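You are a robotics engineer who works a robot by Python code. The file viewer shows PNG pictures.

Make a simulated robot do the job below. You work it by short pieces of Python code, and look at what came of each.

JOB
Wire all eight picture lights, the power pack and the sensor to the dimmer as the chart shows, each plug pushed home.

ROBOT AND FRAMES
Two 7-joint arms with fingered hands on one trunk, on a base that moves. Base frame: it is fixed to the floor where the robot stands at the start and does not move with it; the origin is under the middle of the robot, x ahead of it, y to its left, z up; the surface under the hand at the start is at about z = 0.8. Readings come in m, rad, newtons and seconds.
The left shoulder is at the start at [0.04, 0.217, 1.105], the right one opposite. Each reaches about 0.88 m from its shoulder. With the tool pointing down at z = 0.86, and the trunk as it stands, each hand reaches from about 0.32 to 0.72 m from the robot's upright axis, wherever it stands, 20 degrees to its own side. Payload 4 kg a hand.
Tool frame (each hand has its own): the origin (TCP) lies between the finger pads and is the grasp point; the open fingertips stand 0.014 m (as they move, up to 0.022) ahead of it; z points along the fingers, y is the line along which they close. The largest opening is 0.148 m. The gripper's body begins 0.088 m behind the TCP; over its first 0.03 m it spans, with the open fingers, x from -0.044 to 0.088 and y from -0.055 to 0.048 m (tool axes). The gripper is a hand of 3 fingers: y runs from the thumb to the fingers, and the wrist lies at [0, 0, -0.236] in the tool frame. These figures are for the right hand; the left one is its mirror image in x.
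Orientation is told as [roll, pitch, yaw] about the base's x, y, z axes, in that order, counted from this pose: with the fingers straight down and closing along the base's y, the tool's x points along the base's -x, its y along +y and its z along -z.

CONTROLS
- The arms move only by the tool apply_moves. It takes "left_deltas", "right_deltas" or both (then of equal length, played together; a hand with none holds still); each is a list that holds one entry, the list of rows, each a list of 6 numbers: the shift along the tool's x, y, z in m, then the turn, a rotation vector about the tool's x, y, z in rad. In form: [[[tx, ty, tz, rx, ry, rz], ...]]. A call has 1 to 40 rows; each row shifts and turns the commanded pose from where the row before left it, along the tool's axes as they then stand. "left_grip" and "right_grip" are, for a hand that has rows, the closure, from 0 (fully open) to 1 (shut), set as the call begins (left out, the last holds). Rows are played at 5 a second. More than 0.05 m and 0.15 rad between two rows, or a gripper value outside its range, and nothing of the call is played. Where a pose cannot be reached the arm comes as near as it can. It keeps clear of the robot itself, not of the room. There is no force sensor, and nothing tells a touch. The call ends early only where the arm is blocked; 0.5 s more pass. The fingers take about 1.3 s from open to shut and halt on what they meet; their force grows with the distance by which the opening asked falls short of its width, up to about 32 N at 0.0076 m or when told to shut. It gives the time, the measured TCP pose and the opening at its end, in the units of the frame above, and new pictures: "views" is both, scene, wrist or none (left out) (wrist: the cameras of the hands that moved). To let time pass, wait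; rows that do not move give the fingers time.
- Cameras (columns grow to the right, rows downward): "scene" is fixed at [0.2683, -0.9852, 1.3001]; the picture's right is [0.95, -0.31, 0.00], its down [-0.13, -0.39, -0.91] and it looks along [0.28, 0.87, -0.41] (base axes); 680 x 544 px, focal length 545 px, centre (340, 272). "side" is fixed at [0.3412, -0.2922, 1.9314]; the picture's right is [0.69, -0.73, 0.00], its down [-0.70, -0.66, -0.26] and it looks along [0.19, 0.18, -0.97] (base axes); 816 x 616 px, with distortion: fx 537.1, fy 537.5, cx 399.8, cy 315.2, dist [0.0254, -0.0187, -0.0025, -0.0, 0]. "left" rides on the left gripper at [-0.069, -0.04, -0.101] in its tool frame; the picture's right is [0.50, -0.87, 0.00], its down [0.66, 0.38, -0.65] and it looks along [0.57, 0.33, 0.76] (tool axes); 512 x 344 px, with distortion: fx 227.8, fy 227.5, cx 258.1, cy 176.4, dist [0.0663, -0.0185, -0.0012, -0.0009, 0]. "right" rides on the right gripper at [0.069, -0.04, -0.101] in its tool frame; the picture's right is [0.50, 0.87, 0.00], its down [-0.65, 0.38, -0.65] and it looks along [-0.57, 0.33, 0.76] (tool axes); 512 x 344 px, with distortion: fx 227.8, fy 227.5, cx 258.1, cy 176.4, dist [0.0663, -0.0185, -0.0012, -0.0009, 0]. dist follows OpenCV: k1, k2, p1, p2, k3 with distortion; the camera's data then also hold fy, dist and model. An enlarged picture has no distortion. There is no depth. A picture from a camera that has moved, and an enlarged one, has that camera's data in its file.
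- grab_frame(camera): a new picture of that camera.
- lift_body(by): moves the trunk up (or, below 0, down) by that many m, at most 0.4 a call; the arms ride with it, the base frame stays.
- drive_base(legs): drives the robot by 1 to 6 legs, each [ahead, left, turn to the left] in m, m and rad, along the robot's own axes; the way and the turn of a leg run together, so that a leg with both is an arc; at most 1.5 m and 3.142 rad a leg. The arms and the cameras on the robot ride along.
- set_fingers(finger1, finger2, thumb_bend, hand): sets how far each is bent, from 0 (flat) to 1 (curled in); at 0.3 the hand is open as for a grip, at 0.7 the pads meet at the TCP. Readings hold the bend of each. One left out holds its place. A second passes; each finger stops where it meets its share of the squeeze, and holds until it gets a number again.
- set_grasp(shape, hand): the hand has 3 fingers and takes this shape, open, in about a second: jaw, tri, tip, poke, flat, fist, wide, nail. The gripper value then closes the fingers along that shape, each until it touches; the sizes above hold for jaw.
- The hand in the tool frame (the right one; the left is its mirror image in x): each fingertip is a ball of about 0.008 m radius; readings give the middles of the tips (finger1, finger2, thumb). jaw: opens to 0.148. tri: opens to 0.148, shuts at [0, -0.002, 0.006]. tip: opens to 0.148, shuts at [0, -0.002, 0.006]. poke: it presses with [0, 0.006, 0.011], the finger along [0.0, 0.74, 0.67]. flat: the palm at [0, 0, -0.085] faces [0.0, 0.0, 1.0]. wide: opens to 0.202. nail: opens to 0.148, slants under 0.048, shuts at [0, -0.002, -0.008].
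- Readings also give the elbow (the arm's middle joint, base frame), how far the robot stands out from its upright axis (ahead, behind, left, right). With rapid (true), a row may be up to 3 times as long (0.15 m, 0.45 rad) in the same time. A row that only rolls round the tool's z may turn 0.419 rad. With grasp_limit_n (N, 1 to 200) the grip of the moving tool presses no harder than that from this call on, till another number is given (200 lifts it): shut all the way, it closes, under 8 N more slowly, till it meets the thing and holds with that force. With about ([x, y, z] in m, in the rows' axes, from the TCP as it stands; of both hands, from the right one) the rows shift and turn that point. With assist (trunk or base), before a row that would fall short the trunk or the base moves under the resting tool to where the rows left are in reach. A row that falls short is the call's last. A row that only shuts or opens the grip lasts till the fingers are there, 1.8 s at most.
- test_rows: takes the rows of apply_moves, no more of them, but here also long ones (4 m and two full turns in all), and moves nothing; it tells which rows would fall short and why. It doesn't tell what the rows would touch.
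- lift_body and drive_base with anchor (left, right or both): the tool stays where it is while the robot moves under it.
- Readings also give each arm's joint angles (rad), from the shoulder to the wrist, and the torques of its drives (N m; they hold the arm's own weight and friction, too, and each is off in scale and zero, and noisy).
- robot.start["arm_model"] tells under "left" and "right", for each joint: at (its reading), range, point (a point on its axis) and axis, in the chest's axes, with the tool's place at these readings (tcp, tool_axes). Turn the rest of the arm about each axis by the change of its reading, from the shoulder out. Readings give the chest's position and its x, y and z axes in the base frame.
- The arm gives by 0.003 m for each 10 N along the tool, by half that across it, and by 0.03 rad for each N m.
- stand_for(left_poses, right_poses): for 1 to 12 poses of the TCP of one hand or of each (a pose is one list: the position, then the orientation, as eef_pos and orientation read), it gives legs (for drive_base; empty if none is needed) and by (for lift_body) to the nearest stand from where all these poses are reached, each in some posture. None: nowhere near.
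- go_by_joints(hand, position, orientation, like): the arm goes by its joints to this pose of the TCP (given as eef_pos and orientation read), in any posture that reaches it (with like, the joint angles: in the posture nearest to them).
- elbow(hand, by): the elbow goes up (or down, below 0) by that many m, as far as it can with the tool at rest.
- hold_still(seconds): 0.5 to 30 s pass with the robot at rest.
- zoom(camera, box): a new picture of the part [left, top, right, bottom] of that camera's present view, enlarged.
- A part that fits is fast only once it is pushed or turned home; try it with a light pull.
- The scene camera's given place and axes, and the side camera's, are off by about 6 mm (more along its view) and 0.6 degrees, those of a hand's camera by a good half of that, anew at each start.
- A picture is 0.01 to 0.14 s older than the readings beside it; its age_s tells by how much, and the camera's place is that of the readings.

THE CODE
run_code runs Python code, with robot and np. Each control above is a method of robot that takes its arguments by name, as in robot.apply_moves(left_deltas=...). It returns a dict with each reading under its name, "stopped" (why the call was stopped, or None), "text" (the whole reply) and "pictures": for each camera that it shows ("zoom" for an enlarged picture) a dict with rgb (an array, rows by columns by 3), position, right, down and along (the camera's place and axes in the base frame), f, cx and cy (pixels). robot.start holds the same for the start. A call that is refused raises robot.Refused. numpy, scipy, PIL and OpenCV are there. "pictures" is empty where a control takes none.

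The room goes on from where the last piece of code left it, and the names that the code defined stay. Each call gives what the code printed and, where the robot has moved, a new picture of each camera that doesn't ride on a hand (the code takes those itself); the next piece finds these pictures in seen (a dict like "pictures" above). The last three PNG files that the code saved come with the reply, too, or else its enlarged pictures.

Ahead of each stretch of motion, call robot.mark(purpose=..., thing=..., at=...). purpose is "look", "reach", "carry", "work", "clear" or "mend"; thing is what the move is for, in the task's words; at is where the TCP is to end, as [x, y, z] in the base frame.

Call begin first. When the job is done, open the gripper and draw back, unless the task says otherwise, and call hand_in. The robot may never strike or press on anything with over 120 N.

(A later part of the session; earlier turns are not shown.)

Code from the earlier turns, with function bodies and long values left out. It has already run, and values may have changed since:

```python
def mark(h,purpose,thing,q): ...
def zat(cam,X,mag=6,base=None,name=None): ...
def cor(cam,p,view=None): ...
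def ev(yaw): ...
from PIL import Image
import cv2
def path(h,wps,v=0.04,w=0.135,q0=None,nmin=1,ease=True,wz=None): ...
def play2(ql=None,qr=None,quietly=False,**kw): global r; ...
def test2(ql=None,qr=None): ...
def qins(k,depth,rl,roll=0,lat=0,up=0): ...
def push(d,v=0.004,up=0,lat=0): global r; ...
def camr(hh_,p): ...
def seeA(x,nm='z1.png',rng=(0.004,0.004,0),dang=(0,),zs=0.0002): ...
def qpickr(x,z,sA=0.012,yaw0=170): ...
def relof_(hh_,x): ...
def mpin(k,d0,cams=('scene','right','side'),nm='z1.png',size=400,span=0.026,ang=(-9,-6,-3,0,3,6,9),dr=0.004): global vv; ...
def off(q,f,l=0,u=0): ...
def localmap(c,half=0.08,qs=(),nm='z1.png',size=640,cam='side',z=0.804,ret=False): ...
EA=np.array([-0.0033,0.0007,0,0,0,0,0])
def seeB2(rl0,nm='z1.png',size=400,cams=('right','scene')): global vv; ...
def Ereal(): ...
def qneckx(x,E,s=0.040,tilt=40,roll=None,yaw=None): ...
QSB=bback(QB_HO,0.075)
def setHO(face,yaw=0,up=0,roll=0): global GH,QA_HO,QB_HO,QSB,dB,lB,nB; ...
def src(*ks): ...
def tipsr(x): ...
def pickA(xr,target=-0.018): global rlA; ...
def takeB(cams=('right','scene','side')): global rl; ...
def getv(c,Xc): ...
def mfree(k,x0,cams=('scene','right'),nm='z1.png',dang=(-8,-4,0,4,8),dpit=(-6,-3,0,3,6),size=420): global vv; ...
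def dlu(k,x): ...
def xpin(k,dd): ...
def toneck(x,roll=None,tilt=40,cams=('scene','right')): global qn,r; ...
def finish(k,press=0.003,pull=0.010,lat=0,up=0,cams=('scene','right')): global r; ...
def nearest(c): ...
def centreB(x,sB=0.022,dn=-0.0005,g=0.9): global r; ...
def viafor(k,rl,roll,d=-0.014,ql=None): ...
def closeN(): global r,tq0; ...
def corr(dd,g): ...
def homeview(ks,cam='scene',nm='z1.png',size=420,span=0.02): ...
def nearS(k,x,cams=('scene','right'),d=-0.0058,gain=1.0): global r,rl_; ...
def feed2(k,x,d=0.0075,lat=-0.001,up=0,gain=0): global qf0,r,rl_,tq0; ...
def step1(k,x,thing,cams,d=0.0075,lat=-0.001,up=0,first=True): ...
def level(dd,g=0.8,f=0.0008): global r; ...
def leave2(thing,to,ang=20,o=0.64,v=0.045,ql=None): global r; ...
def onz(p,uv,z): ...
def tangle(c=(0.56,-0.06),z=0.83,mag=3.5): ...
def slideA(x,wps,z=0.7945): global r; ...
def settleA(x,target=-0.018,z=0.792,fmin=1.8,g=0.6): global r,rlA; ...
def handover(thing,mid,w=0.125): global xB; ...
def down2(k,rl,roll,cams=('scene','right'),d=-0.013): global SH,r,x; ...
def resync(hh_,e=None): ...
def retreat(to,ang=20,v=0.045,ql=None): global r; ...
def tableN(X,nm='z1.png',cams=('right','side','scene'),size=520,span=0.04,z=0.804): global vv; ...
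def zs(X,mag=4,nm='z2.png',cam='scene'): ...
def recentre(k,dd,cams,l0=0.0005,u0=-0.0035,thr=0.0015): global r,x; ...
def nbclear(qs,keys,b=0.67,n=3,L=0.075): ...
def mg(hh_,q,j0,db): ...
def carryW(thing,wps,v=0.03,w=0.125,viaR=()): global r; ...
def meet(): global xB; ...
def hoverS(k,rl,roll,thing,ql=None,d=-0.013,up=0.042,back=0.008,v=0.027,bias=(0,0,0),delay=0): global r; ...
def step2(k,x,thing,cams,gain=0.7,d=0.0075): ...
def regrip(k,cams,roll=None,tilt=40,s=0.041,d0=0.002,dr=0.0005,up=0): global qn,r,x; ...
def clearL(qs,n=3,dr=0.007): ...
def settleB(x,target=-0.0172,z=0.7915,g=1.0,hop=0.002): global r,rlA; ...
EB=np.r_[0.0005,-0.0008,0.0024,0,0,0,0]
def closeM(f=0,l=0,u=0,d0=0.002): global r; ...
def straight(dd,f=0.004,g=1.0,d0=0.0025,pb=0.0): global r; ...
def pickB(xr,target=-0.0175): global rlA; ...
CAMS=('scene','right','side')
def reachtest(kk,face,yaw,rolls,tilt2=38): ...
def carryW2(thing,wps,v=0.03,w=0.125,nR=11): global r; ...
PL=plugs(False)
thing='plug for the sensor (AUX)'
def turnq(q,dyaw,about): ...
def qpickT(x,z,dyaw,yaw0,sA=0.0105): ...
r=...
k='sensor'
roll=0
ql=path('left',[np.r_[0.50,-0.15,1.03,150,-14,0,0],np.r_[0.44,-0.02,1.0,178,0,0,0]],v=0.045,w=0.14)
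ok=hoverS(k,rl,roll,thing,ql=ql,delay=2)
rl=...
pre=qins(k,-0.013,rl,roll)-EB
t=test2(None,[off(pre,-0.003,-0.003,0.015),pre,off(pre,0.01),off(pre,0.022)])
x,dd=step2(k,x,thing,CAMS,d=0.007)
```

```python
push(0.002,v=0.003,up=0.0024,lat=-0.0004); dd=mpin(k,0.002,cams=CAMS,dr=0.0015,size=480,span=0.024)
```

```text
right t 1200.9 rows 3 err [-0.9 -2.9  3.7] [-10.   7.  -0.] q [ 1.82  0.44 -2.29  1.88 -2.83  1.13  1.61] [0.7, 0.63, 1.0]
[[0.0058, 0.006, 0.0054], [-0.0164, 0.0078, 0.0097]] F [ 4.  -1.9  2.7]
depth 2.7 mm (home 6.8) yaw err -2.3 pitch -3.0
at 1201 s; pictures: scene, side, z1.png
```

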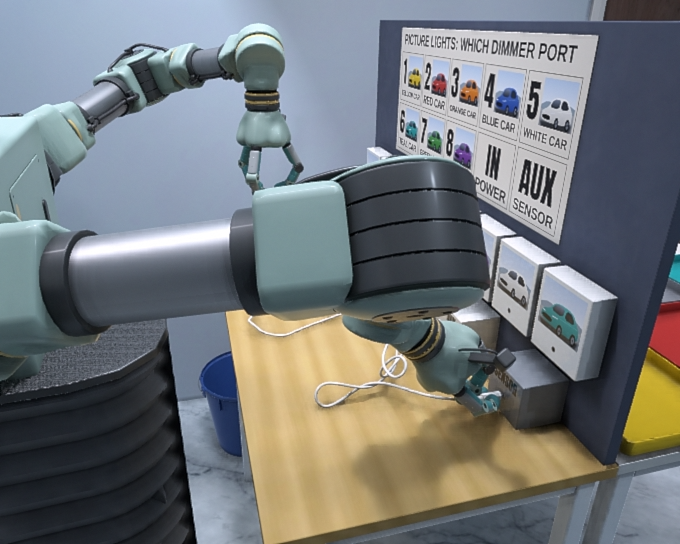

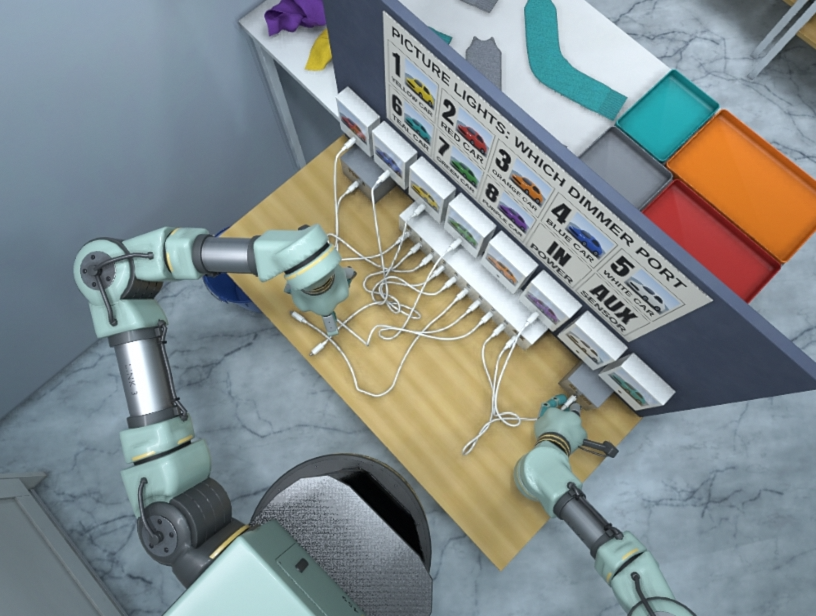

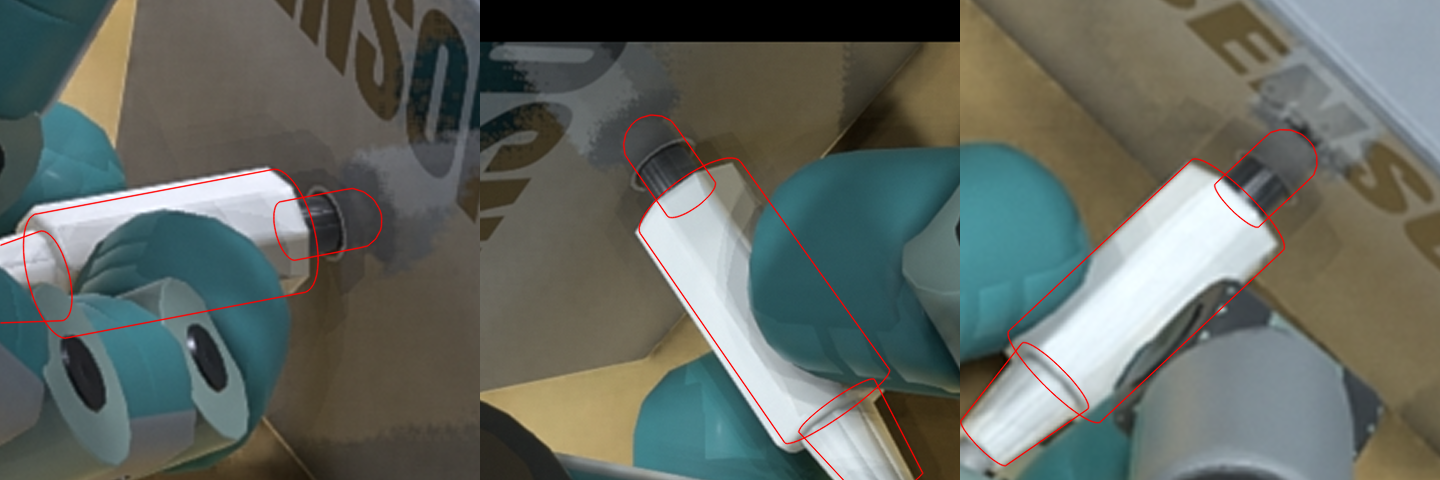

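```python
x=xpin(k,(0.002,-1.5,-3))
for roll in (8,4,0):
    qn=qneckx(x,Ereal(),s=0.04,tilt=38,roll=roll); t=test2(None,np.vstack([path('right',[qn],v=0.012,w=0.09),[off(qn,0.018)]])); print(roll,t[:100])
    if 'every row' in t: break
if 'every row' in t: dd=regrip(k,CAMS,roll=roll,tilt=38,s=0.040,up=0.001,d0=0.002); print(dd)
```

```text
8 every row is in reach
depth 2.1 mm (home 6.8) yaw err -2.1 pitch -2.2
clear [('thumbk', 'sensor', 17), ('f10', 'table', 18)]
depth 2.4 mm (home 6.8) yaw err -2.5 pitch -2.3
tips in plug frame (s from face, left, up) [[39.1, -16.1, -6.2], [40.1, 19.7, -0.7], [80.2, -4.4, 22.3]]
err [ 0.8 -3.3  3.5]
(np.float64(0.002408092290019845), np.float64(-2.4895273745596476), np.float64(-2.321107009257703))
at 1203 s; pictures: scene, side, z2.png, z1.png
```

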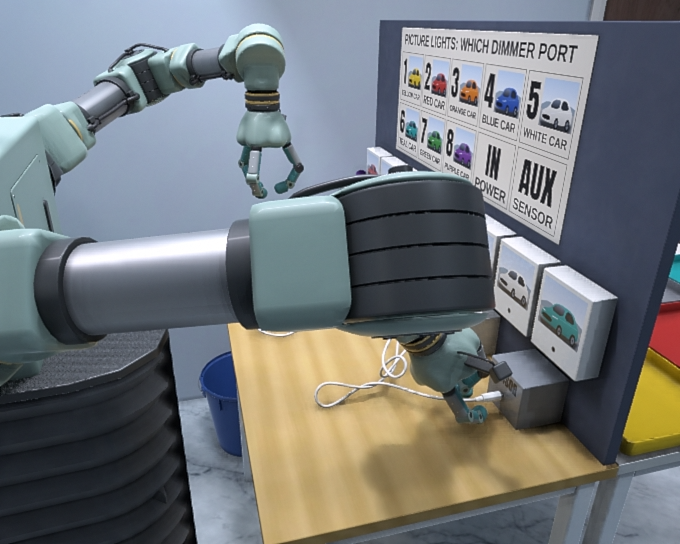

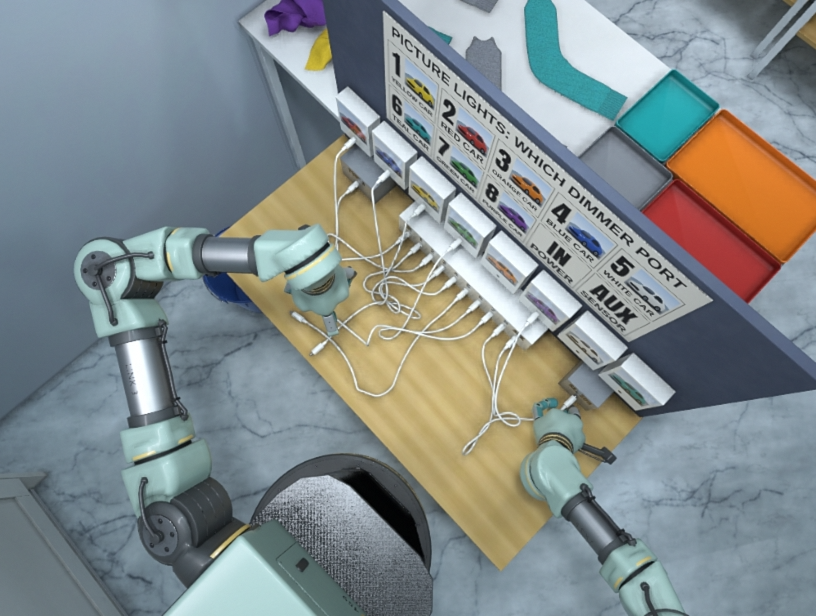

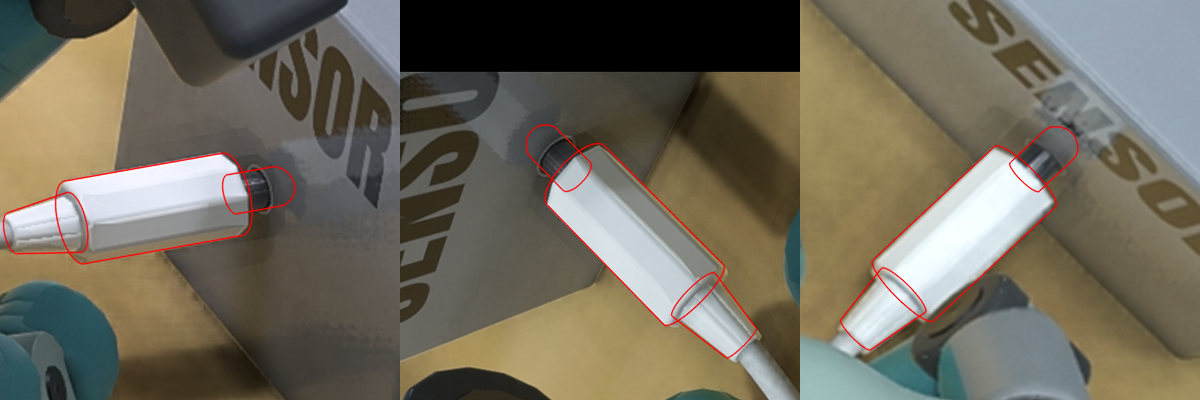

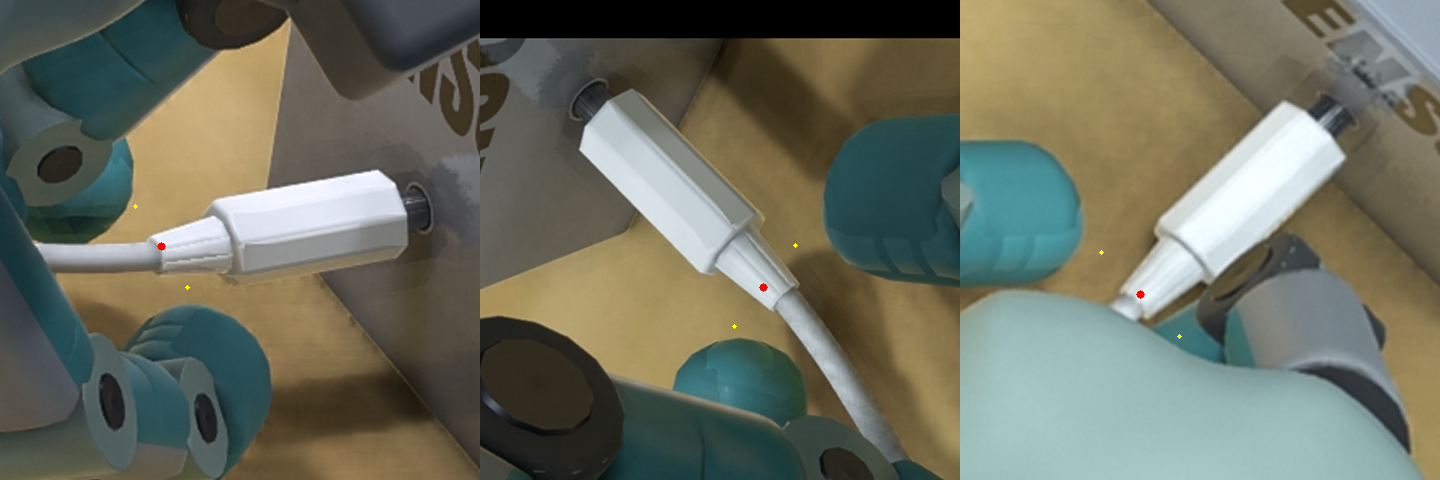

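```python
dd=closeM(f=0.0011,u=-0.0004); print(dd)
```

```text
[[0.0093, 0.003, 0.006], [-0.0078, 0.0032, 0.0071]] [ 1.2 -1.4  1.8]
sep 0.0171
depth 2.5 mm (home 6.8) yaw err -1.1 pitch -0.5
(np.float64(0.0024827763305777946), np.float64(-1.0609775968118857), np.float64(-0.47985004478303145))
at 1205 s; pictures: scene, side, z1.png
```

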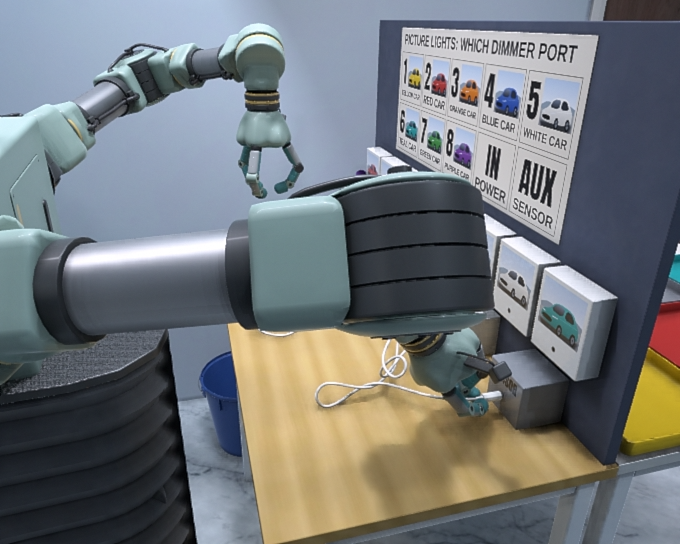

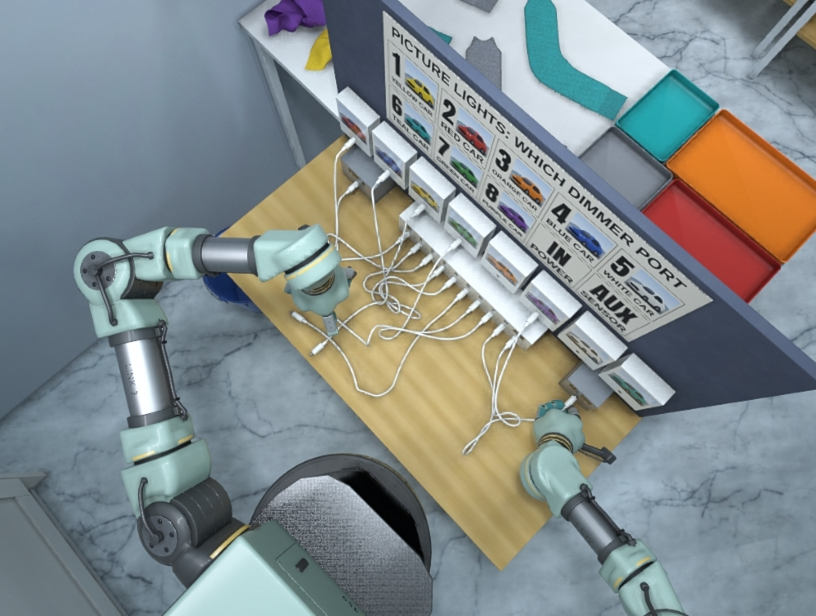

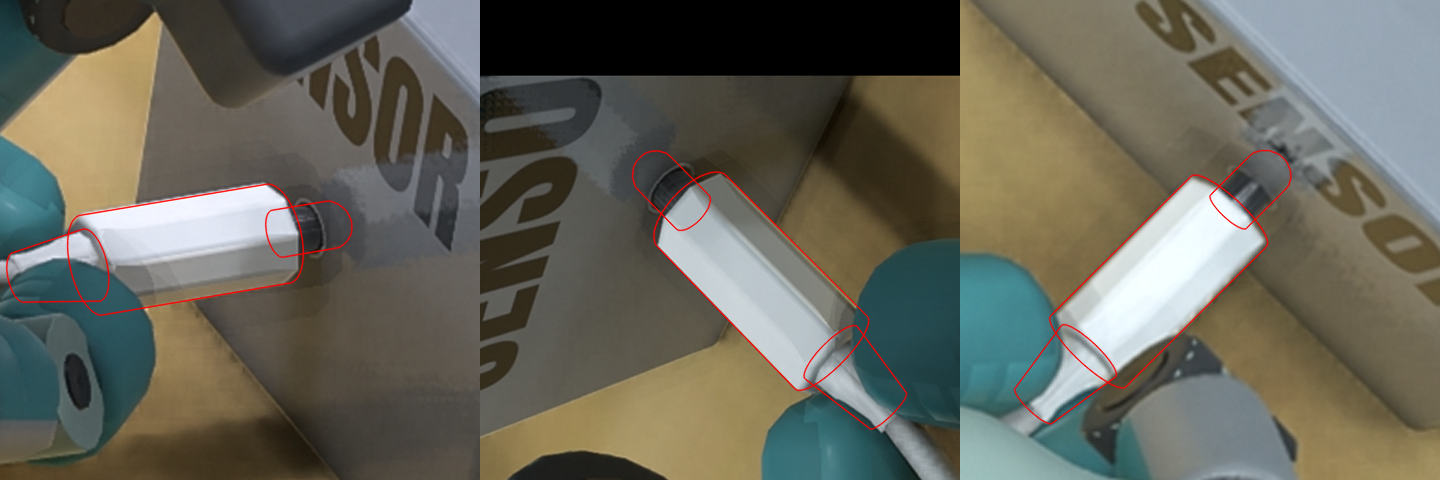

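```python
push(0.0075,v=0.003,up=0.0014,lat=-0.0008); dd=mpin(k,0.004,cams=CAMS,dr=0.003,ang=(-6,-3,0,3,6),size=480,span=0.03); t=np.array(r['right_fingertips'][:2]); print(t[0,0]-t[1,0])
```

```text
right t 1206.6 rows 5 err [-2.7 -4.2  3.6] [-6.  4. -1.] q [ 1.8   0.48 -2.2   1.84 -2.59  1.05  1.58] [0.69, 0.69, 1.0]
[[0.0074, 0.0043, 0.0069], [-0.0094, 0.003, 0.0058]] F [ 5.6 -1.9  3. ]
depth 5.1 mm (home 6.8) yaw err -1.6 pitch 3.0
0.016800000000000002
at 1207 s; pictures: scene, side, z1.png
```

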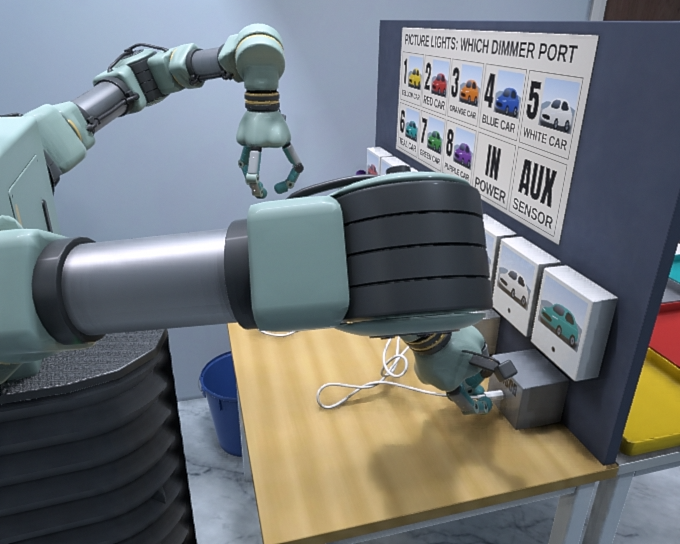

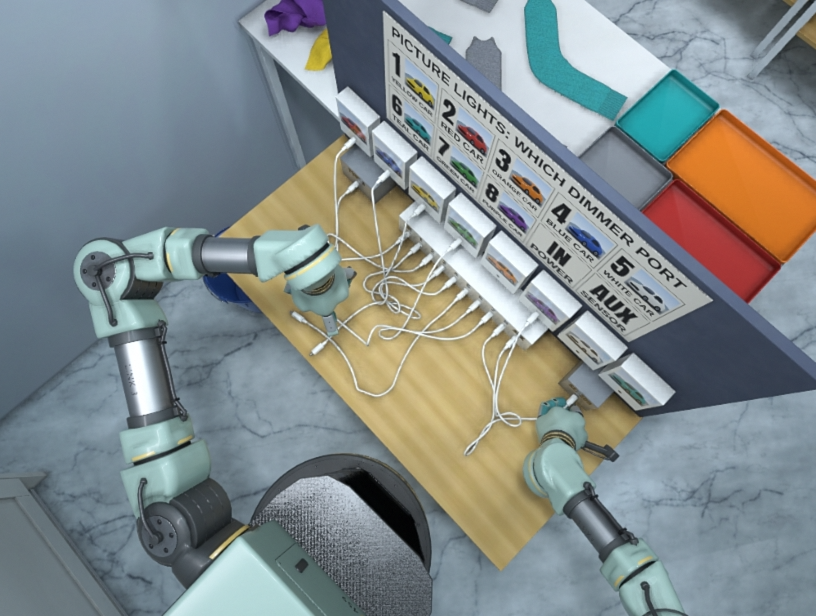

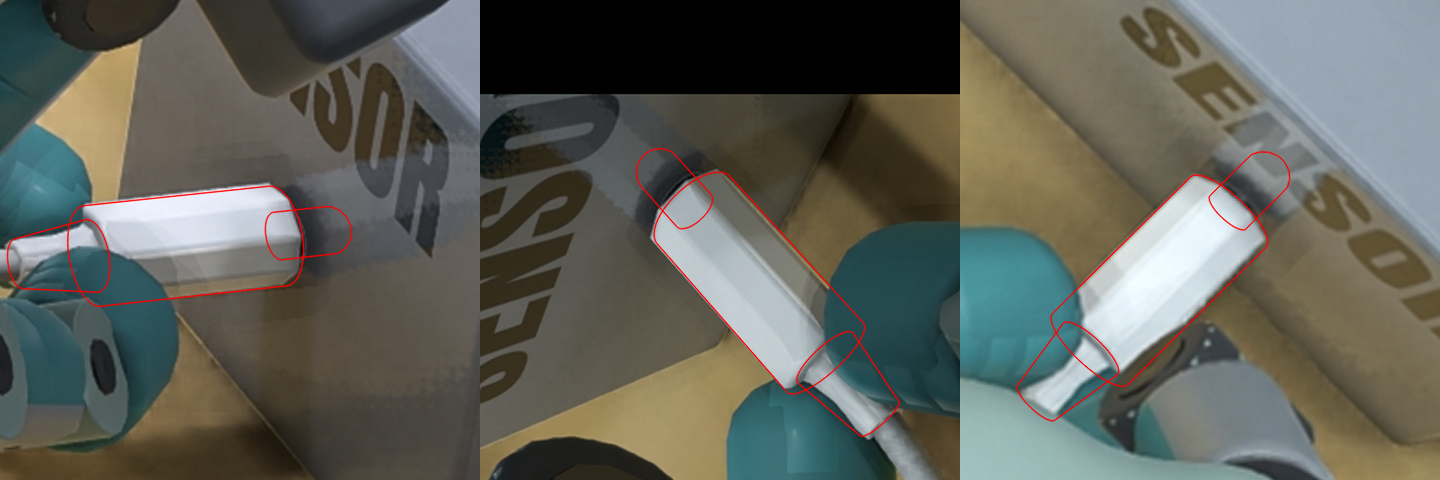

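```python
push(0.0048,v=0.002,up=-0.0006,lat=-0.0004); dd=mpin(k,0.0062,cams=CAMS,dr=0.0012,ang=(-6,-3,0,3,6),size=480,span=0.03,nm='z2.png'); t=np.array(r['right_fingertips'][:2]); print(t[0,0]-t[1,0]); homeview(['sensor'])
```

```text
right t 1208.0 rows 4 err [-0.  -3.5  5. ] [-6.  7.  0.] q [ 1.82  0.47 -2.22  1.82 -2.57  1.02  1.59] [0.67, 0.68, 1.0]
[[0.0102, 0.0079, 0.0056], [-0.0076, 0.0082, 0.0072]] F [ 2.6 -3.1  1.1]
depth 6.7 mm (home 6.8) yaw err 2.2 pitch -0.0
0.0178
at 1208 s; pictures: scene, side, z2.png, z1.png
```

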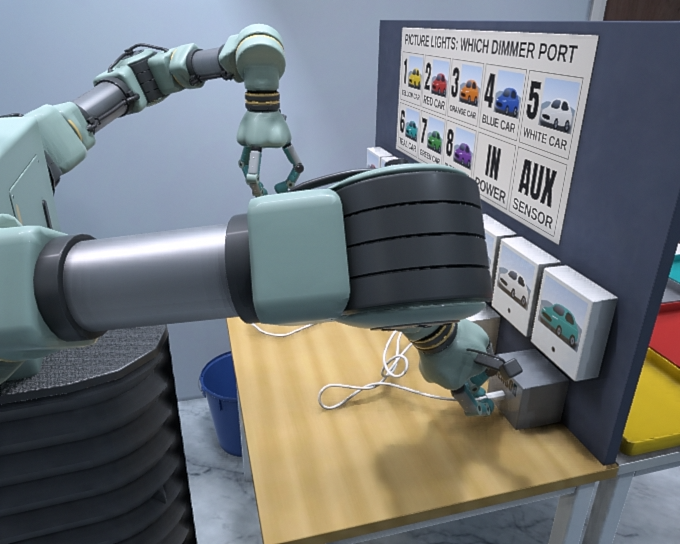

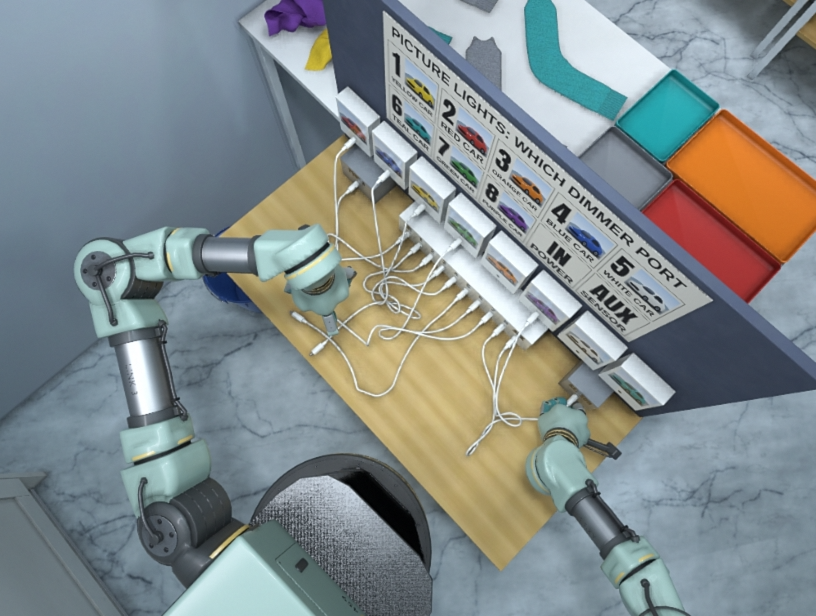

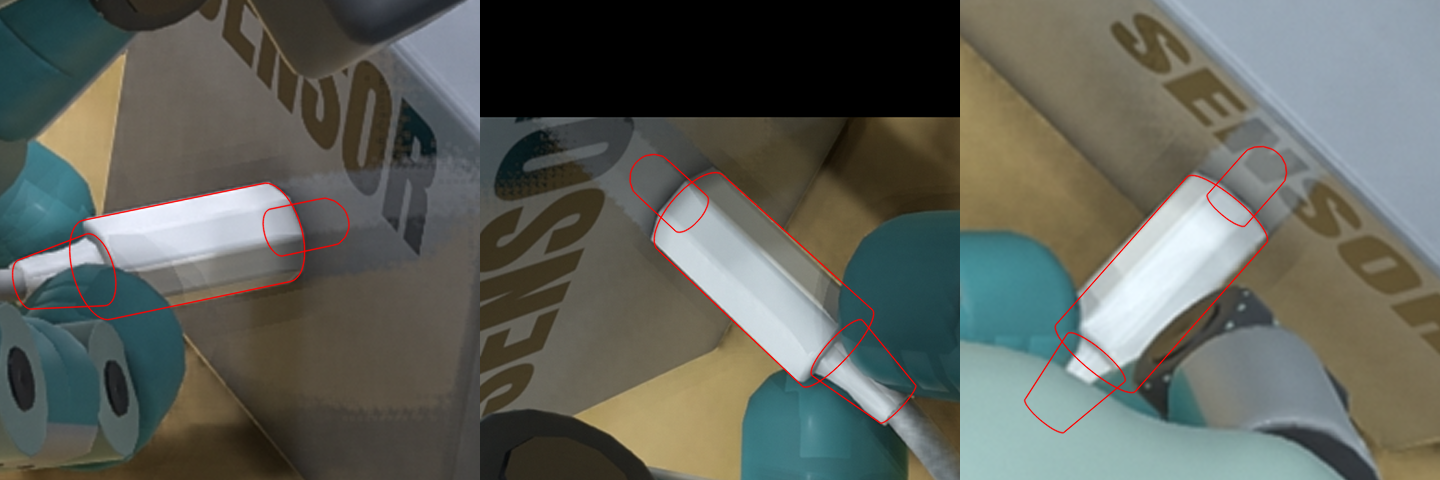

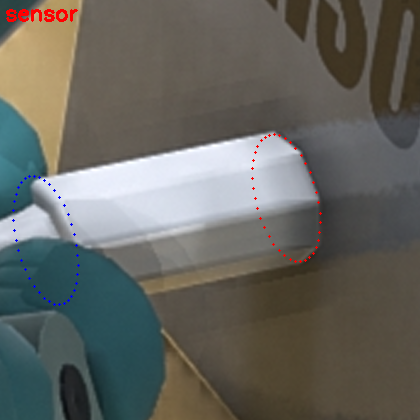

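```python
push(0.002,v=0.002,up=0.0006,lat=0.0009); dd=mpin(k,0.0065,cams=CAMS,dr=0.001,ang=(-6,-3,0,3,6),size=480,span=0.03,nm='z2.png'); t=np.array(r['right_fingertips'][:2]); print(t[0,0]-t[1,0]); homeview(['sensor'])
```

```text
right t 1209.2 rows 3 err [-4.7 -5.5  3.3] [-15.  12.   4.] q [ 1.82  0.47 -2.22  1.82 -2.55  1.02  1.58] [0.69, 0.68, 1.0]
[[0.0085, 0.0044, 0.0079], [-0.0099, 0.0054, 0.0073]] F [13.4  0.1  1.7]
depth 7.0 mm (home 6.8) yaw err -1.2 pitch -2.3
0.0184
at 1209 s; pictures: scene, side, z2.png, z1.png
```

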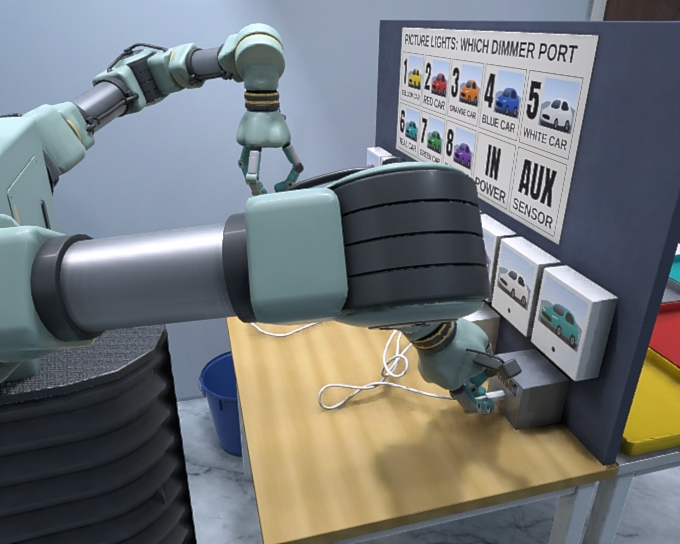

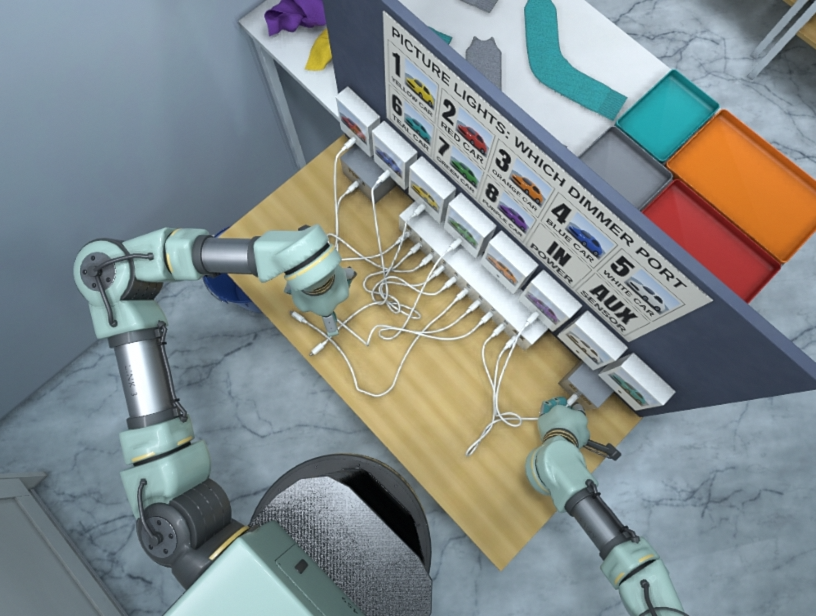

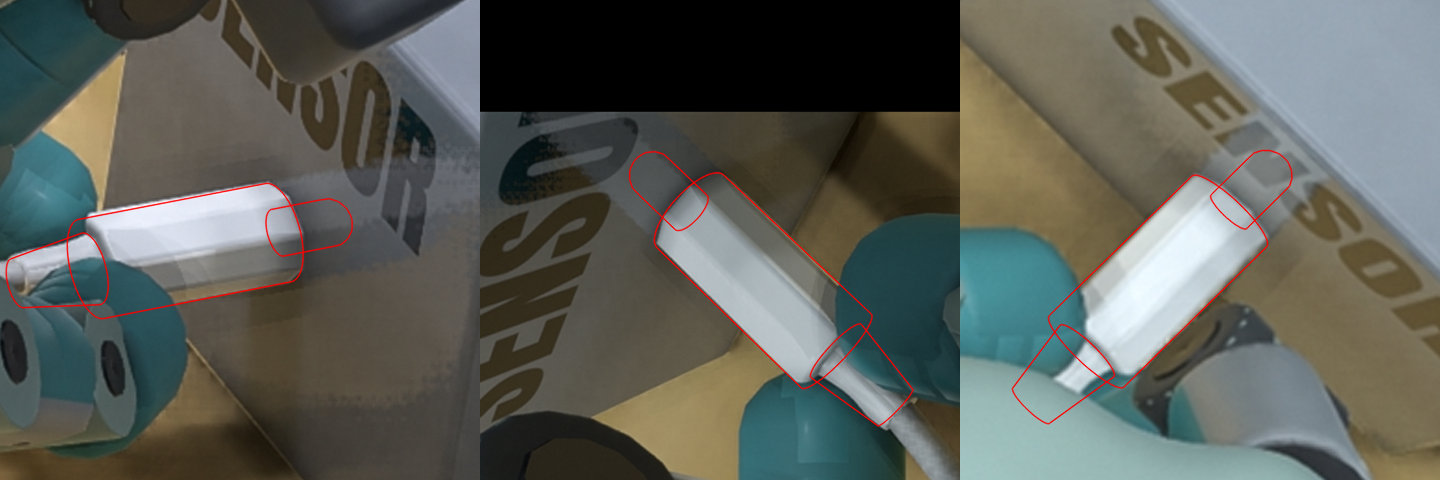

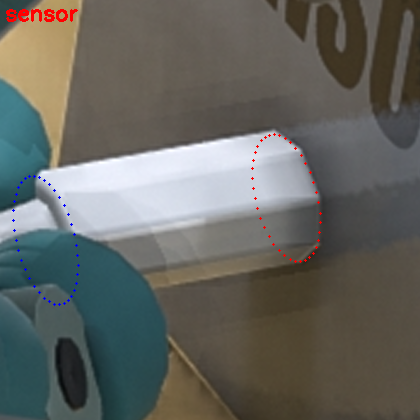

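```python
setHO((0.57,-0.27,0.99),20); print(QSB)
print(leave2(thing,QSB,o=0.635,v=0.04,ang=15)); homeview(['sensor','AUX'],cam='side',nm='z2.png')
localmap([0.53,-0.07],0.21,[],size=1000)
z=robot.zoom(camera='scene',box=[220,230,440,370])['pictures']['zoom']; Image.fromarray(z['rgb']).save('z3.png')
```

```text
[  0.5132  -0.3341   1.0152 380.      40.      54.     180.    ]
pull [-1.4 -1.9  1.1]
True
at 1214 s; pictures: scene, side, z2.png, z1.png, z3.png
```

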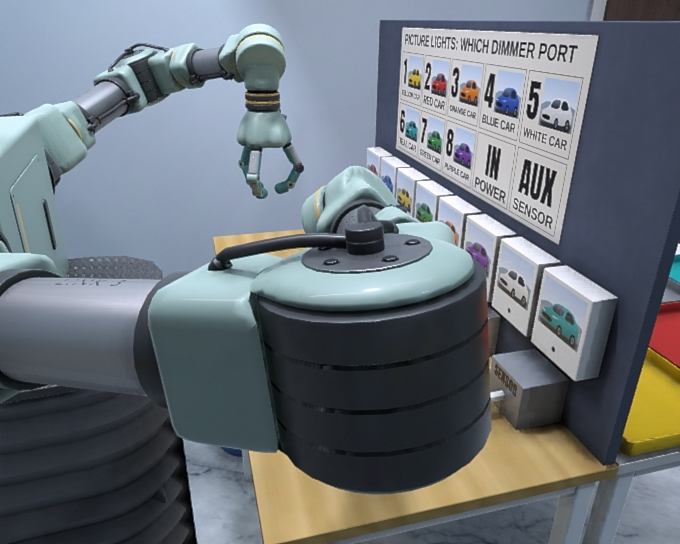

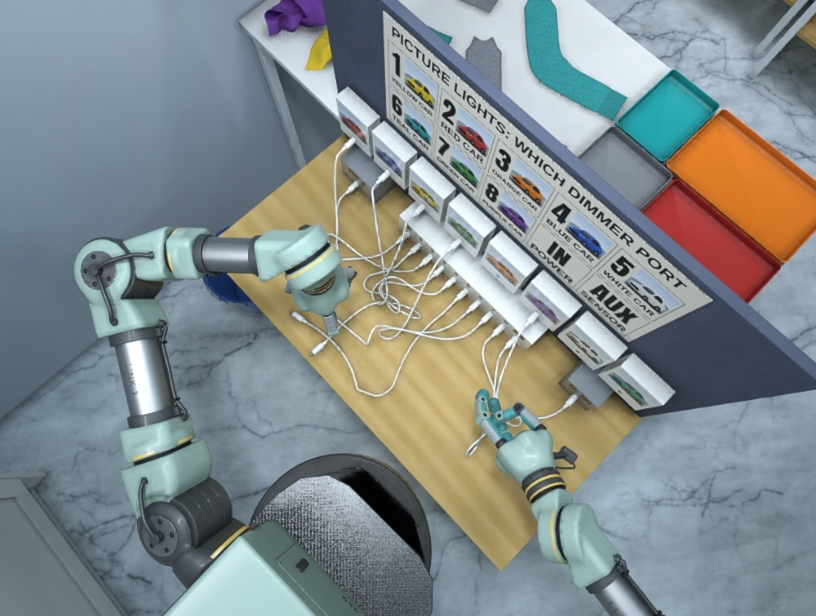

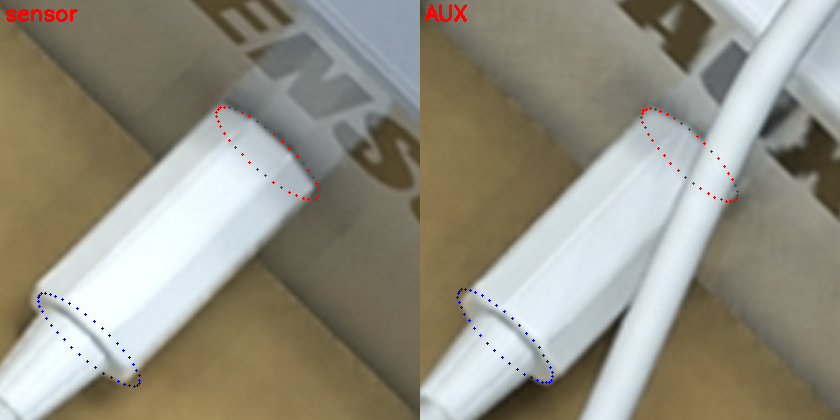

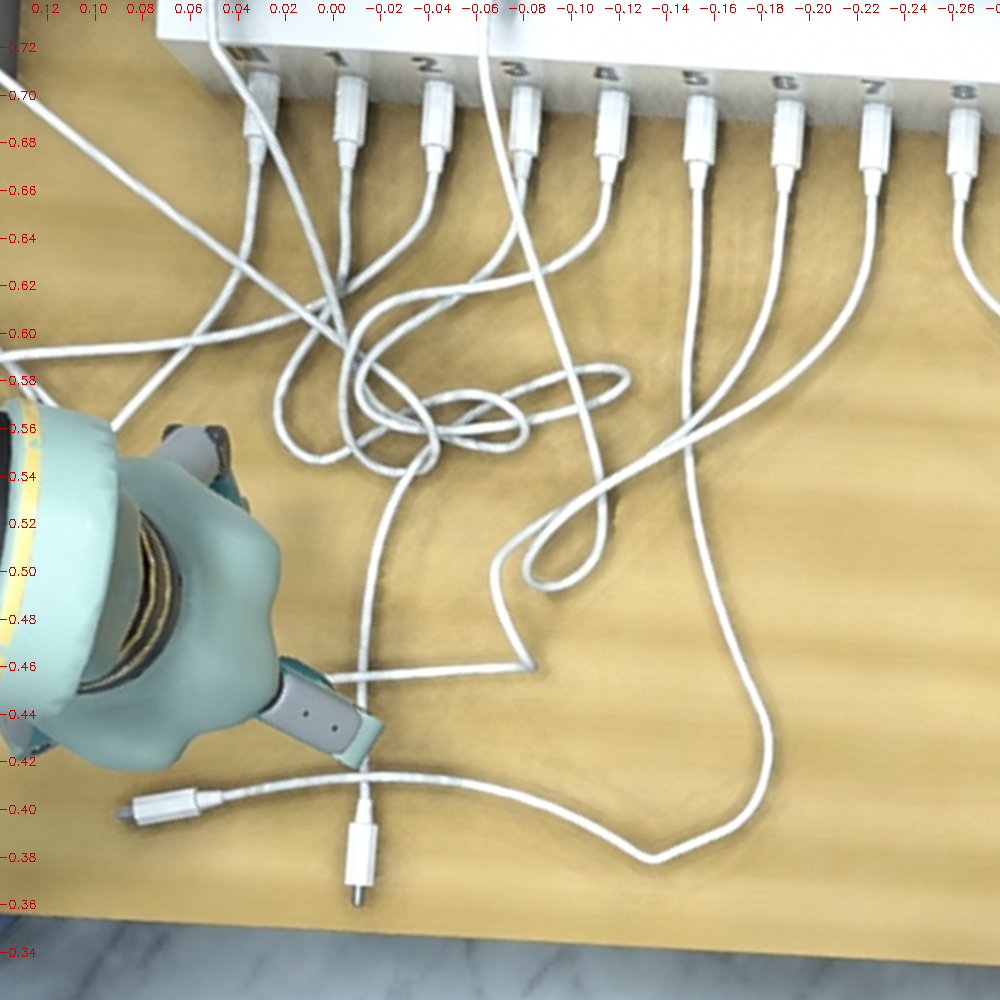

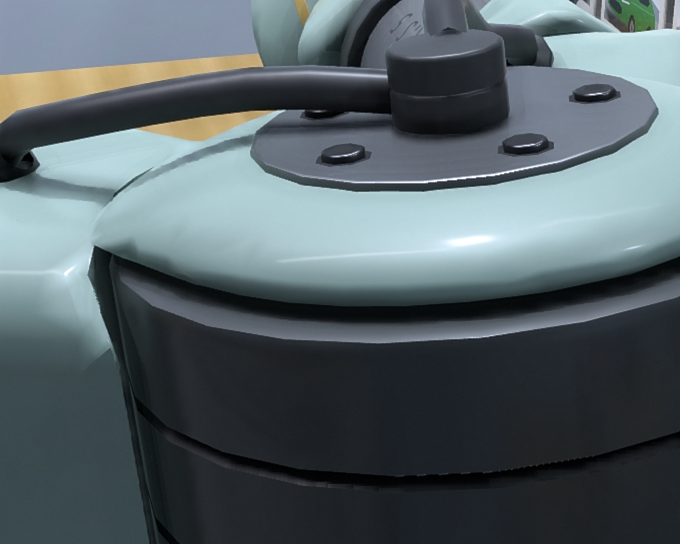

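```python
im1=localmap([0.52,-0.11],0.07,[],size=700,ret=True,z=0.81)
pl=robot.grab_frame(camera='left')['pictures']['left']; im2=cv2.resize(pl['rgb'],(1042,700),interpolation=cv2.INTER_CUBIC)
Image.fromarray(np.hstack([im1,im2])).save('z1.png')
pr=robot.grab_frame(camera='right')['pictures']['right']; Image.fromarray(cv2.resize(pr['rgb'],(1042,700),interpolation=cv2.INTER_CUBIC)).save('z2.png')
localmap([0.45,0.08],0.12,[],size=700,cam='left',nm='z3.png')
```

```text
at 1214 s; pictures: z1.png, z2.png, z3.png
```

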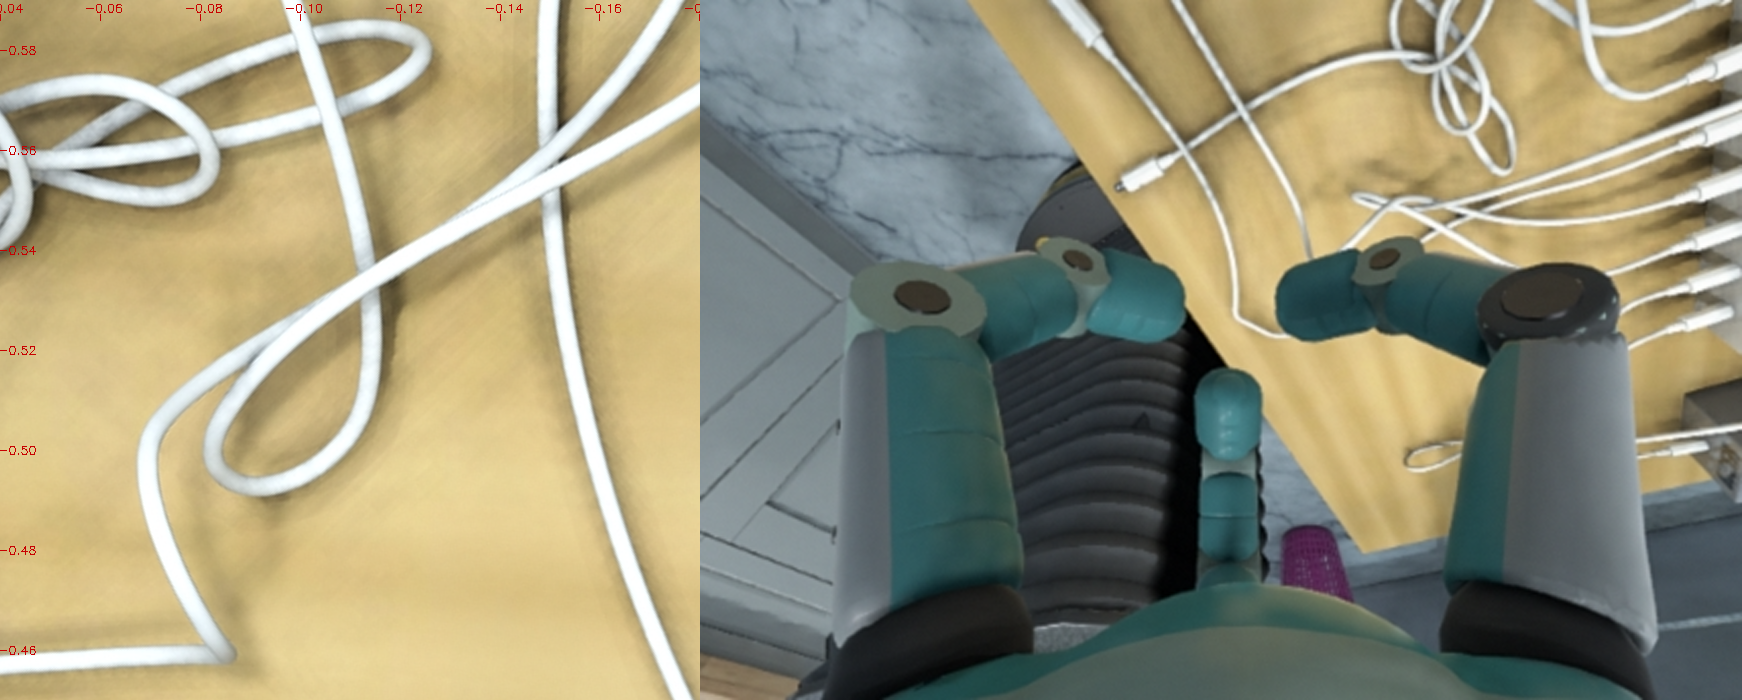

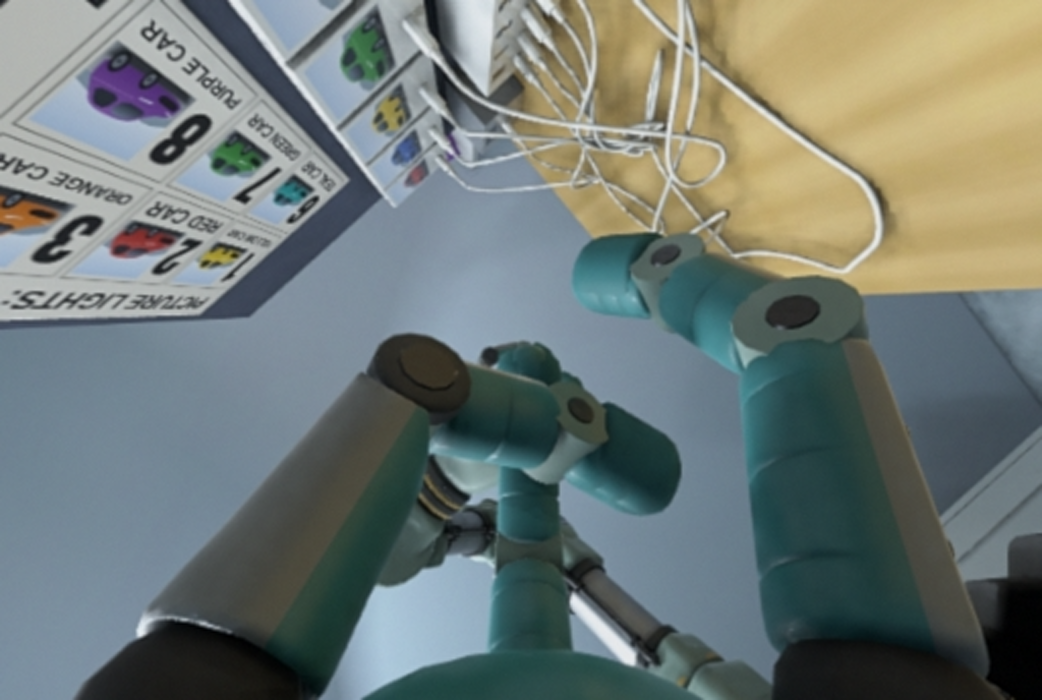

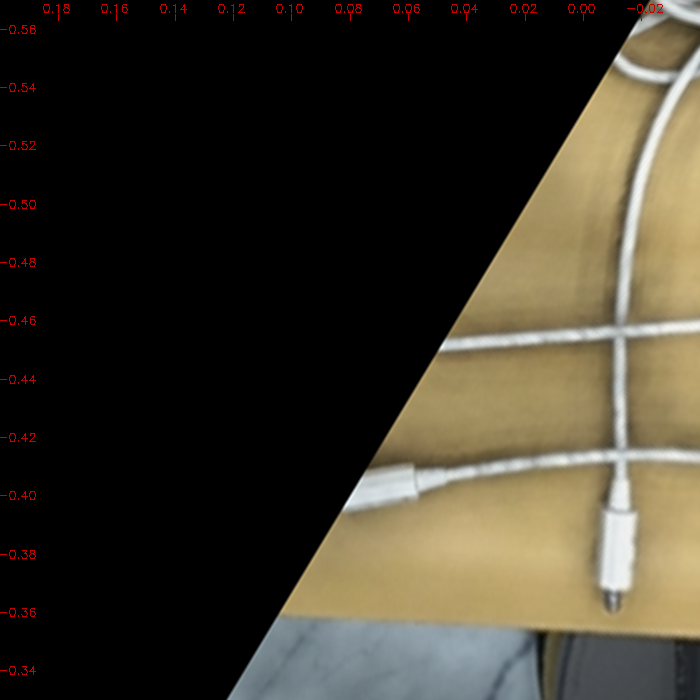

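```python
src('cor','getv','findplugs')
pS=cor('side',camr('side',robot.grab_frame(camera='side')['pictures']['side'])) if False else None
for x_ in PL: print(np.round(x_,4))
```

```text
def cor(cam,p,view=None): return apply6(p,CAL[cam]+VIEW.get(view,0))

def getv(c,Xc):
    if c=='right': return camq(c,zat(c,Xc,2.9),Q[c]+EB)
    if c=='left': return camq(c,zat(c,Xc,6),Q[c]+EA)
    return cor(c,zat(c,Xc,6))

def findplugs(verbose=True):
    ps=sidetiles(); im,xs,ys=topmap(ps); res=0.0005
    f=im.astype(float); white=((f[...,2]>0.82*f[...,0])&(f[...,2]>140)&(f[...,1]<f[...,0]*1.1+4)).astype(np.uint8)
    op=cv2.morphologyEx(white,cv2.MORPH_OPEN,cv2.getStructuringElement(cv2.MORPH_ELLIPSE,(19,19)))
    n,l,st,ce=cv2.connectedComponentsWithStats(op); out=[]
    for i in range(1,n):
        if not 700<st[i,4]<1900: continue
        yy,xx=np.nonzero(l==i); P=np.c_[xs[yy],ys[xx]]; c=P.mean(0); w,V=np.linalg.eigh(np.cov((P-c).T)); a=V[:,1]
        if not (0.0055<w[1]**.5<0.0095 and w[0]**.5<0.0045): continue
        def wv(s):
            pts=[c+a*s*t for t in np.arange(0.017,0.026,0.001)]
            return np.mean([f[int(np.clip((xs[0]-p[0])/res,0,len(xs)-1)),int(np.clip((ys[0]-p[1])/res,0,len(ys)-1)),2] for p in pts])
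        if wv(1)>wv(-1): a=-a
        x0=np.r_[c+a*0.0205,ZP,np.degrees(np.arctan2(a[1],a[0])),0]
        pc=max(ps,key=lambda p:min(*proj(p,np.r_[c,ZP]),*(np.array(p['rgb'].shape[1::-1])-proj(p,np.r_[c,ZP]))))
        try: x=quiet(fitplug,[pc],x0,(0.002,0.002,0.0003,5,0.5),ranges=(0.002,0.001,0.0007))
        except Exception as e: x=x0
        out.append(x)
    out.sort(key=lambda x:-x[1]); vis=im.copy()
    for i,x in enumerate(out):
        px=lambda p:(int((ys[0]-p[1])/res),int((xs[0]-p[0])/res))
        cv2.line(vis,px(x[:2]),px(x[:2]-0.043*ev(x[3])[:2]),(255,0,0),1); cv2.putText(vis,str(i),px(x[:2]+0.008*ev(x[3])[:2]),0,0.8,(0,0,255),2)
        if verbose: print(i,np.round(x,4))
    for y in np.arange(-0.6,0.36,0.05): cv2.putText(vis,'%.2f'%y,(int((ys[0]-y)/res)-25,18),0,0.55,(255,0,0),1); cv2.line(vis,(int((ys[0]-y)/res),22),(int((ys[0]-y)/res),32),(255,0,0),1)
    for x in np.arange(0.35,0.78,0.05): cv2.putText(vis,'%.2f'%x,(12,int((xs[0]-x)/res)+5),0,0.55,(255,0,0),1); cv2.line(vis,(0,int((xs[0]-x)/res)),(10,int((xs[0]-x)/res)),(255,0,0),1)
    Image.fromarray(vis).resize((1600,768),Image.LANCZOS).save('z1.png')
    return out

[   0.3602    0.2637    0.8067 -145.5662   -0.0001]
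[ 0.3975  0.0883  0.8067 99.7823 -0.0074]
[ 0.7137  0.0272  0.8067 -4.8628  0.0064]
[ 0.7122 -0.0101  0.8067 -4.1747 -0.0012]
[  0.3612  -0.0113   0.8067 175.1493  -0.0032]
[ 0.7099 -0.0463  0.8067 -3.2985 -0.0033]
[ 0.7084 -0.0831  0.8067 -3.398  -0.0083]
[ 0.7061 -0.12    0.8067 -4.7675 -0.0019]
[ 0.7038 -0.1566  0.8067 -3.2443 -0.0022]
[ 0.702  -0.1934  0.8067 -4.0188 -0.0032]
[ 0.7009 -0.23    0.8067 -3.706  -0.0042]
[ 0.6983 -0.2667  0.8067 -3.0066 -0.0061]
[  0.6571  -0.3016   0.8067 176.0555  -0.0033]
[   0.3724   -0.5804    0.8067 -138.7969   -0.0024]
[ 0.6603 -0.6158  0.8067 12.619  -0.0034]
at 1214 s; pictures: none, as the robot has not moved
```

```python
thing='plug for the teal light (port 6)'
x=np.r_[0.447,0.137,0.8067,93,0]
q1=qpickr(x,0.812,0.011,180)-EA; ql=path('left',[q1+np.r_[0,-0.025,0.06,0,0,0,0],q1],v=0.045,w=0.14); t=test2(ql,None); print(len(ql),t[:200],clearL(ql))
if 'every row' in t:
    mark('left','reach',thing,q1); r=play2(ql,None,quietly=True)
    xr=seeA(x,rng=(0.009,0.009,0),dang=(-8,-4,0,4,8)); print(xr,relof_('left',xr))
    Image.fromarray(zat('left',xr[:3]-0.02*ev(xr[3]),1.4)['rgb']).save('z2.png')
```

```text
clearL [('th1', 'power', 185), ('th1', 'dimmer', 190), ('th2', 'power', 192)]
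7 every row is in reach 0.18544795353101506
[ 0.4485  0.1402  0.8067 94.2009  0.0057] (array([-0.0173, -0.0046,  0.0151]), array([-0.9998,  0.0191,  0.0041]))
at 1216 s; pictures: scene, side, z1.png, z2.png
```

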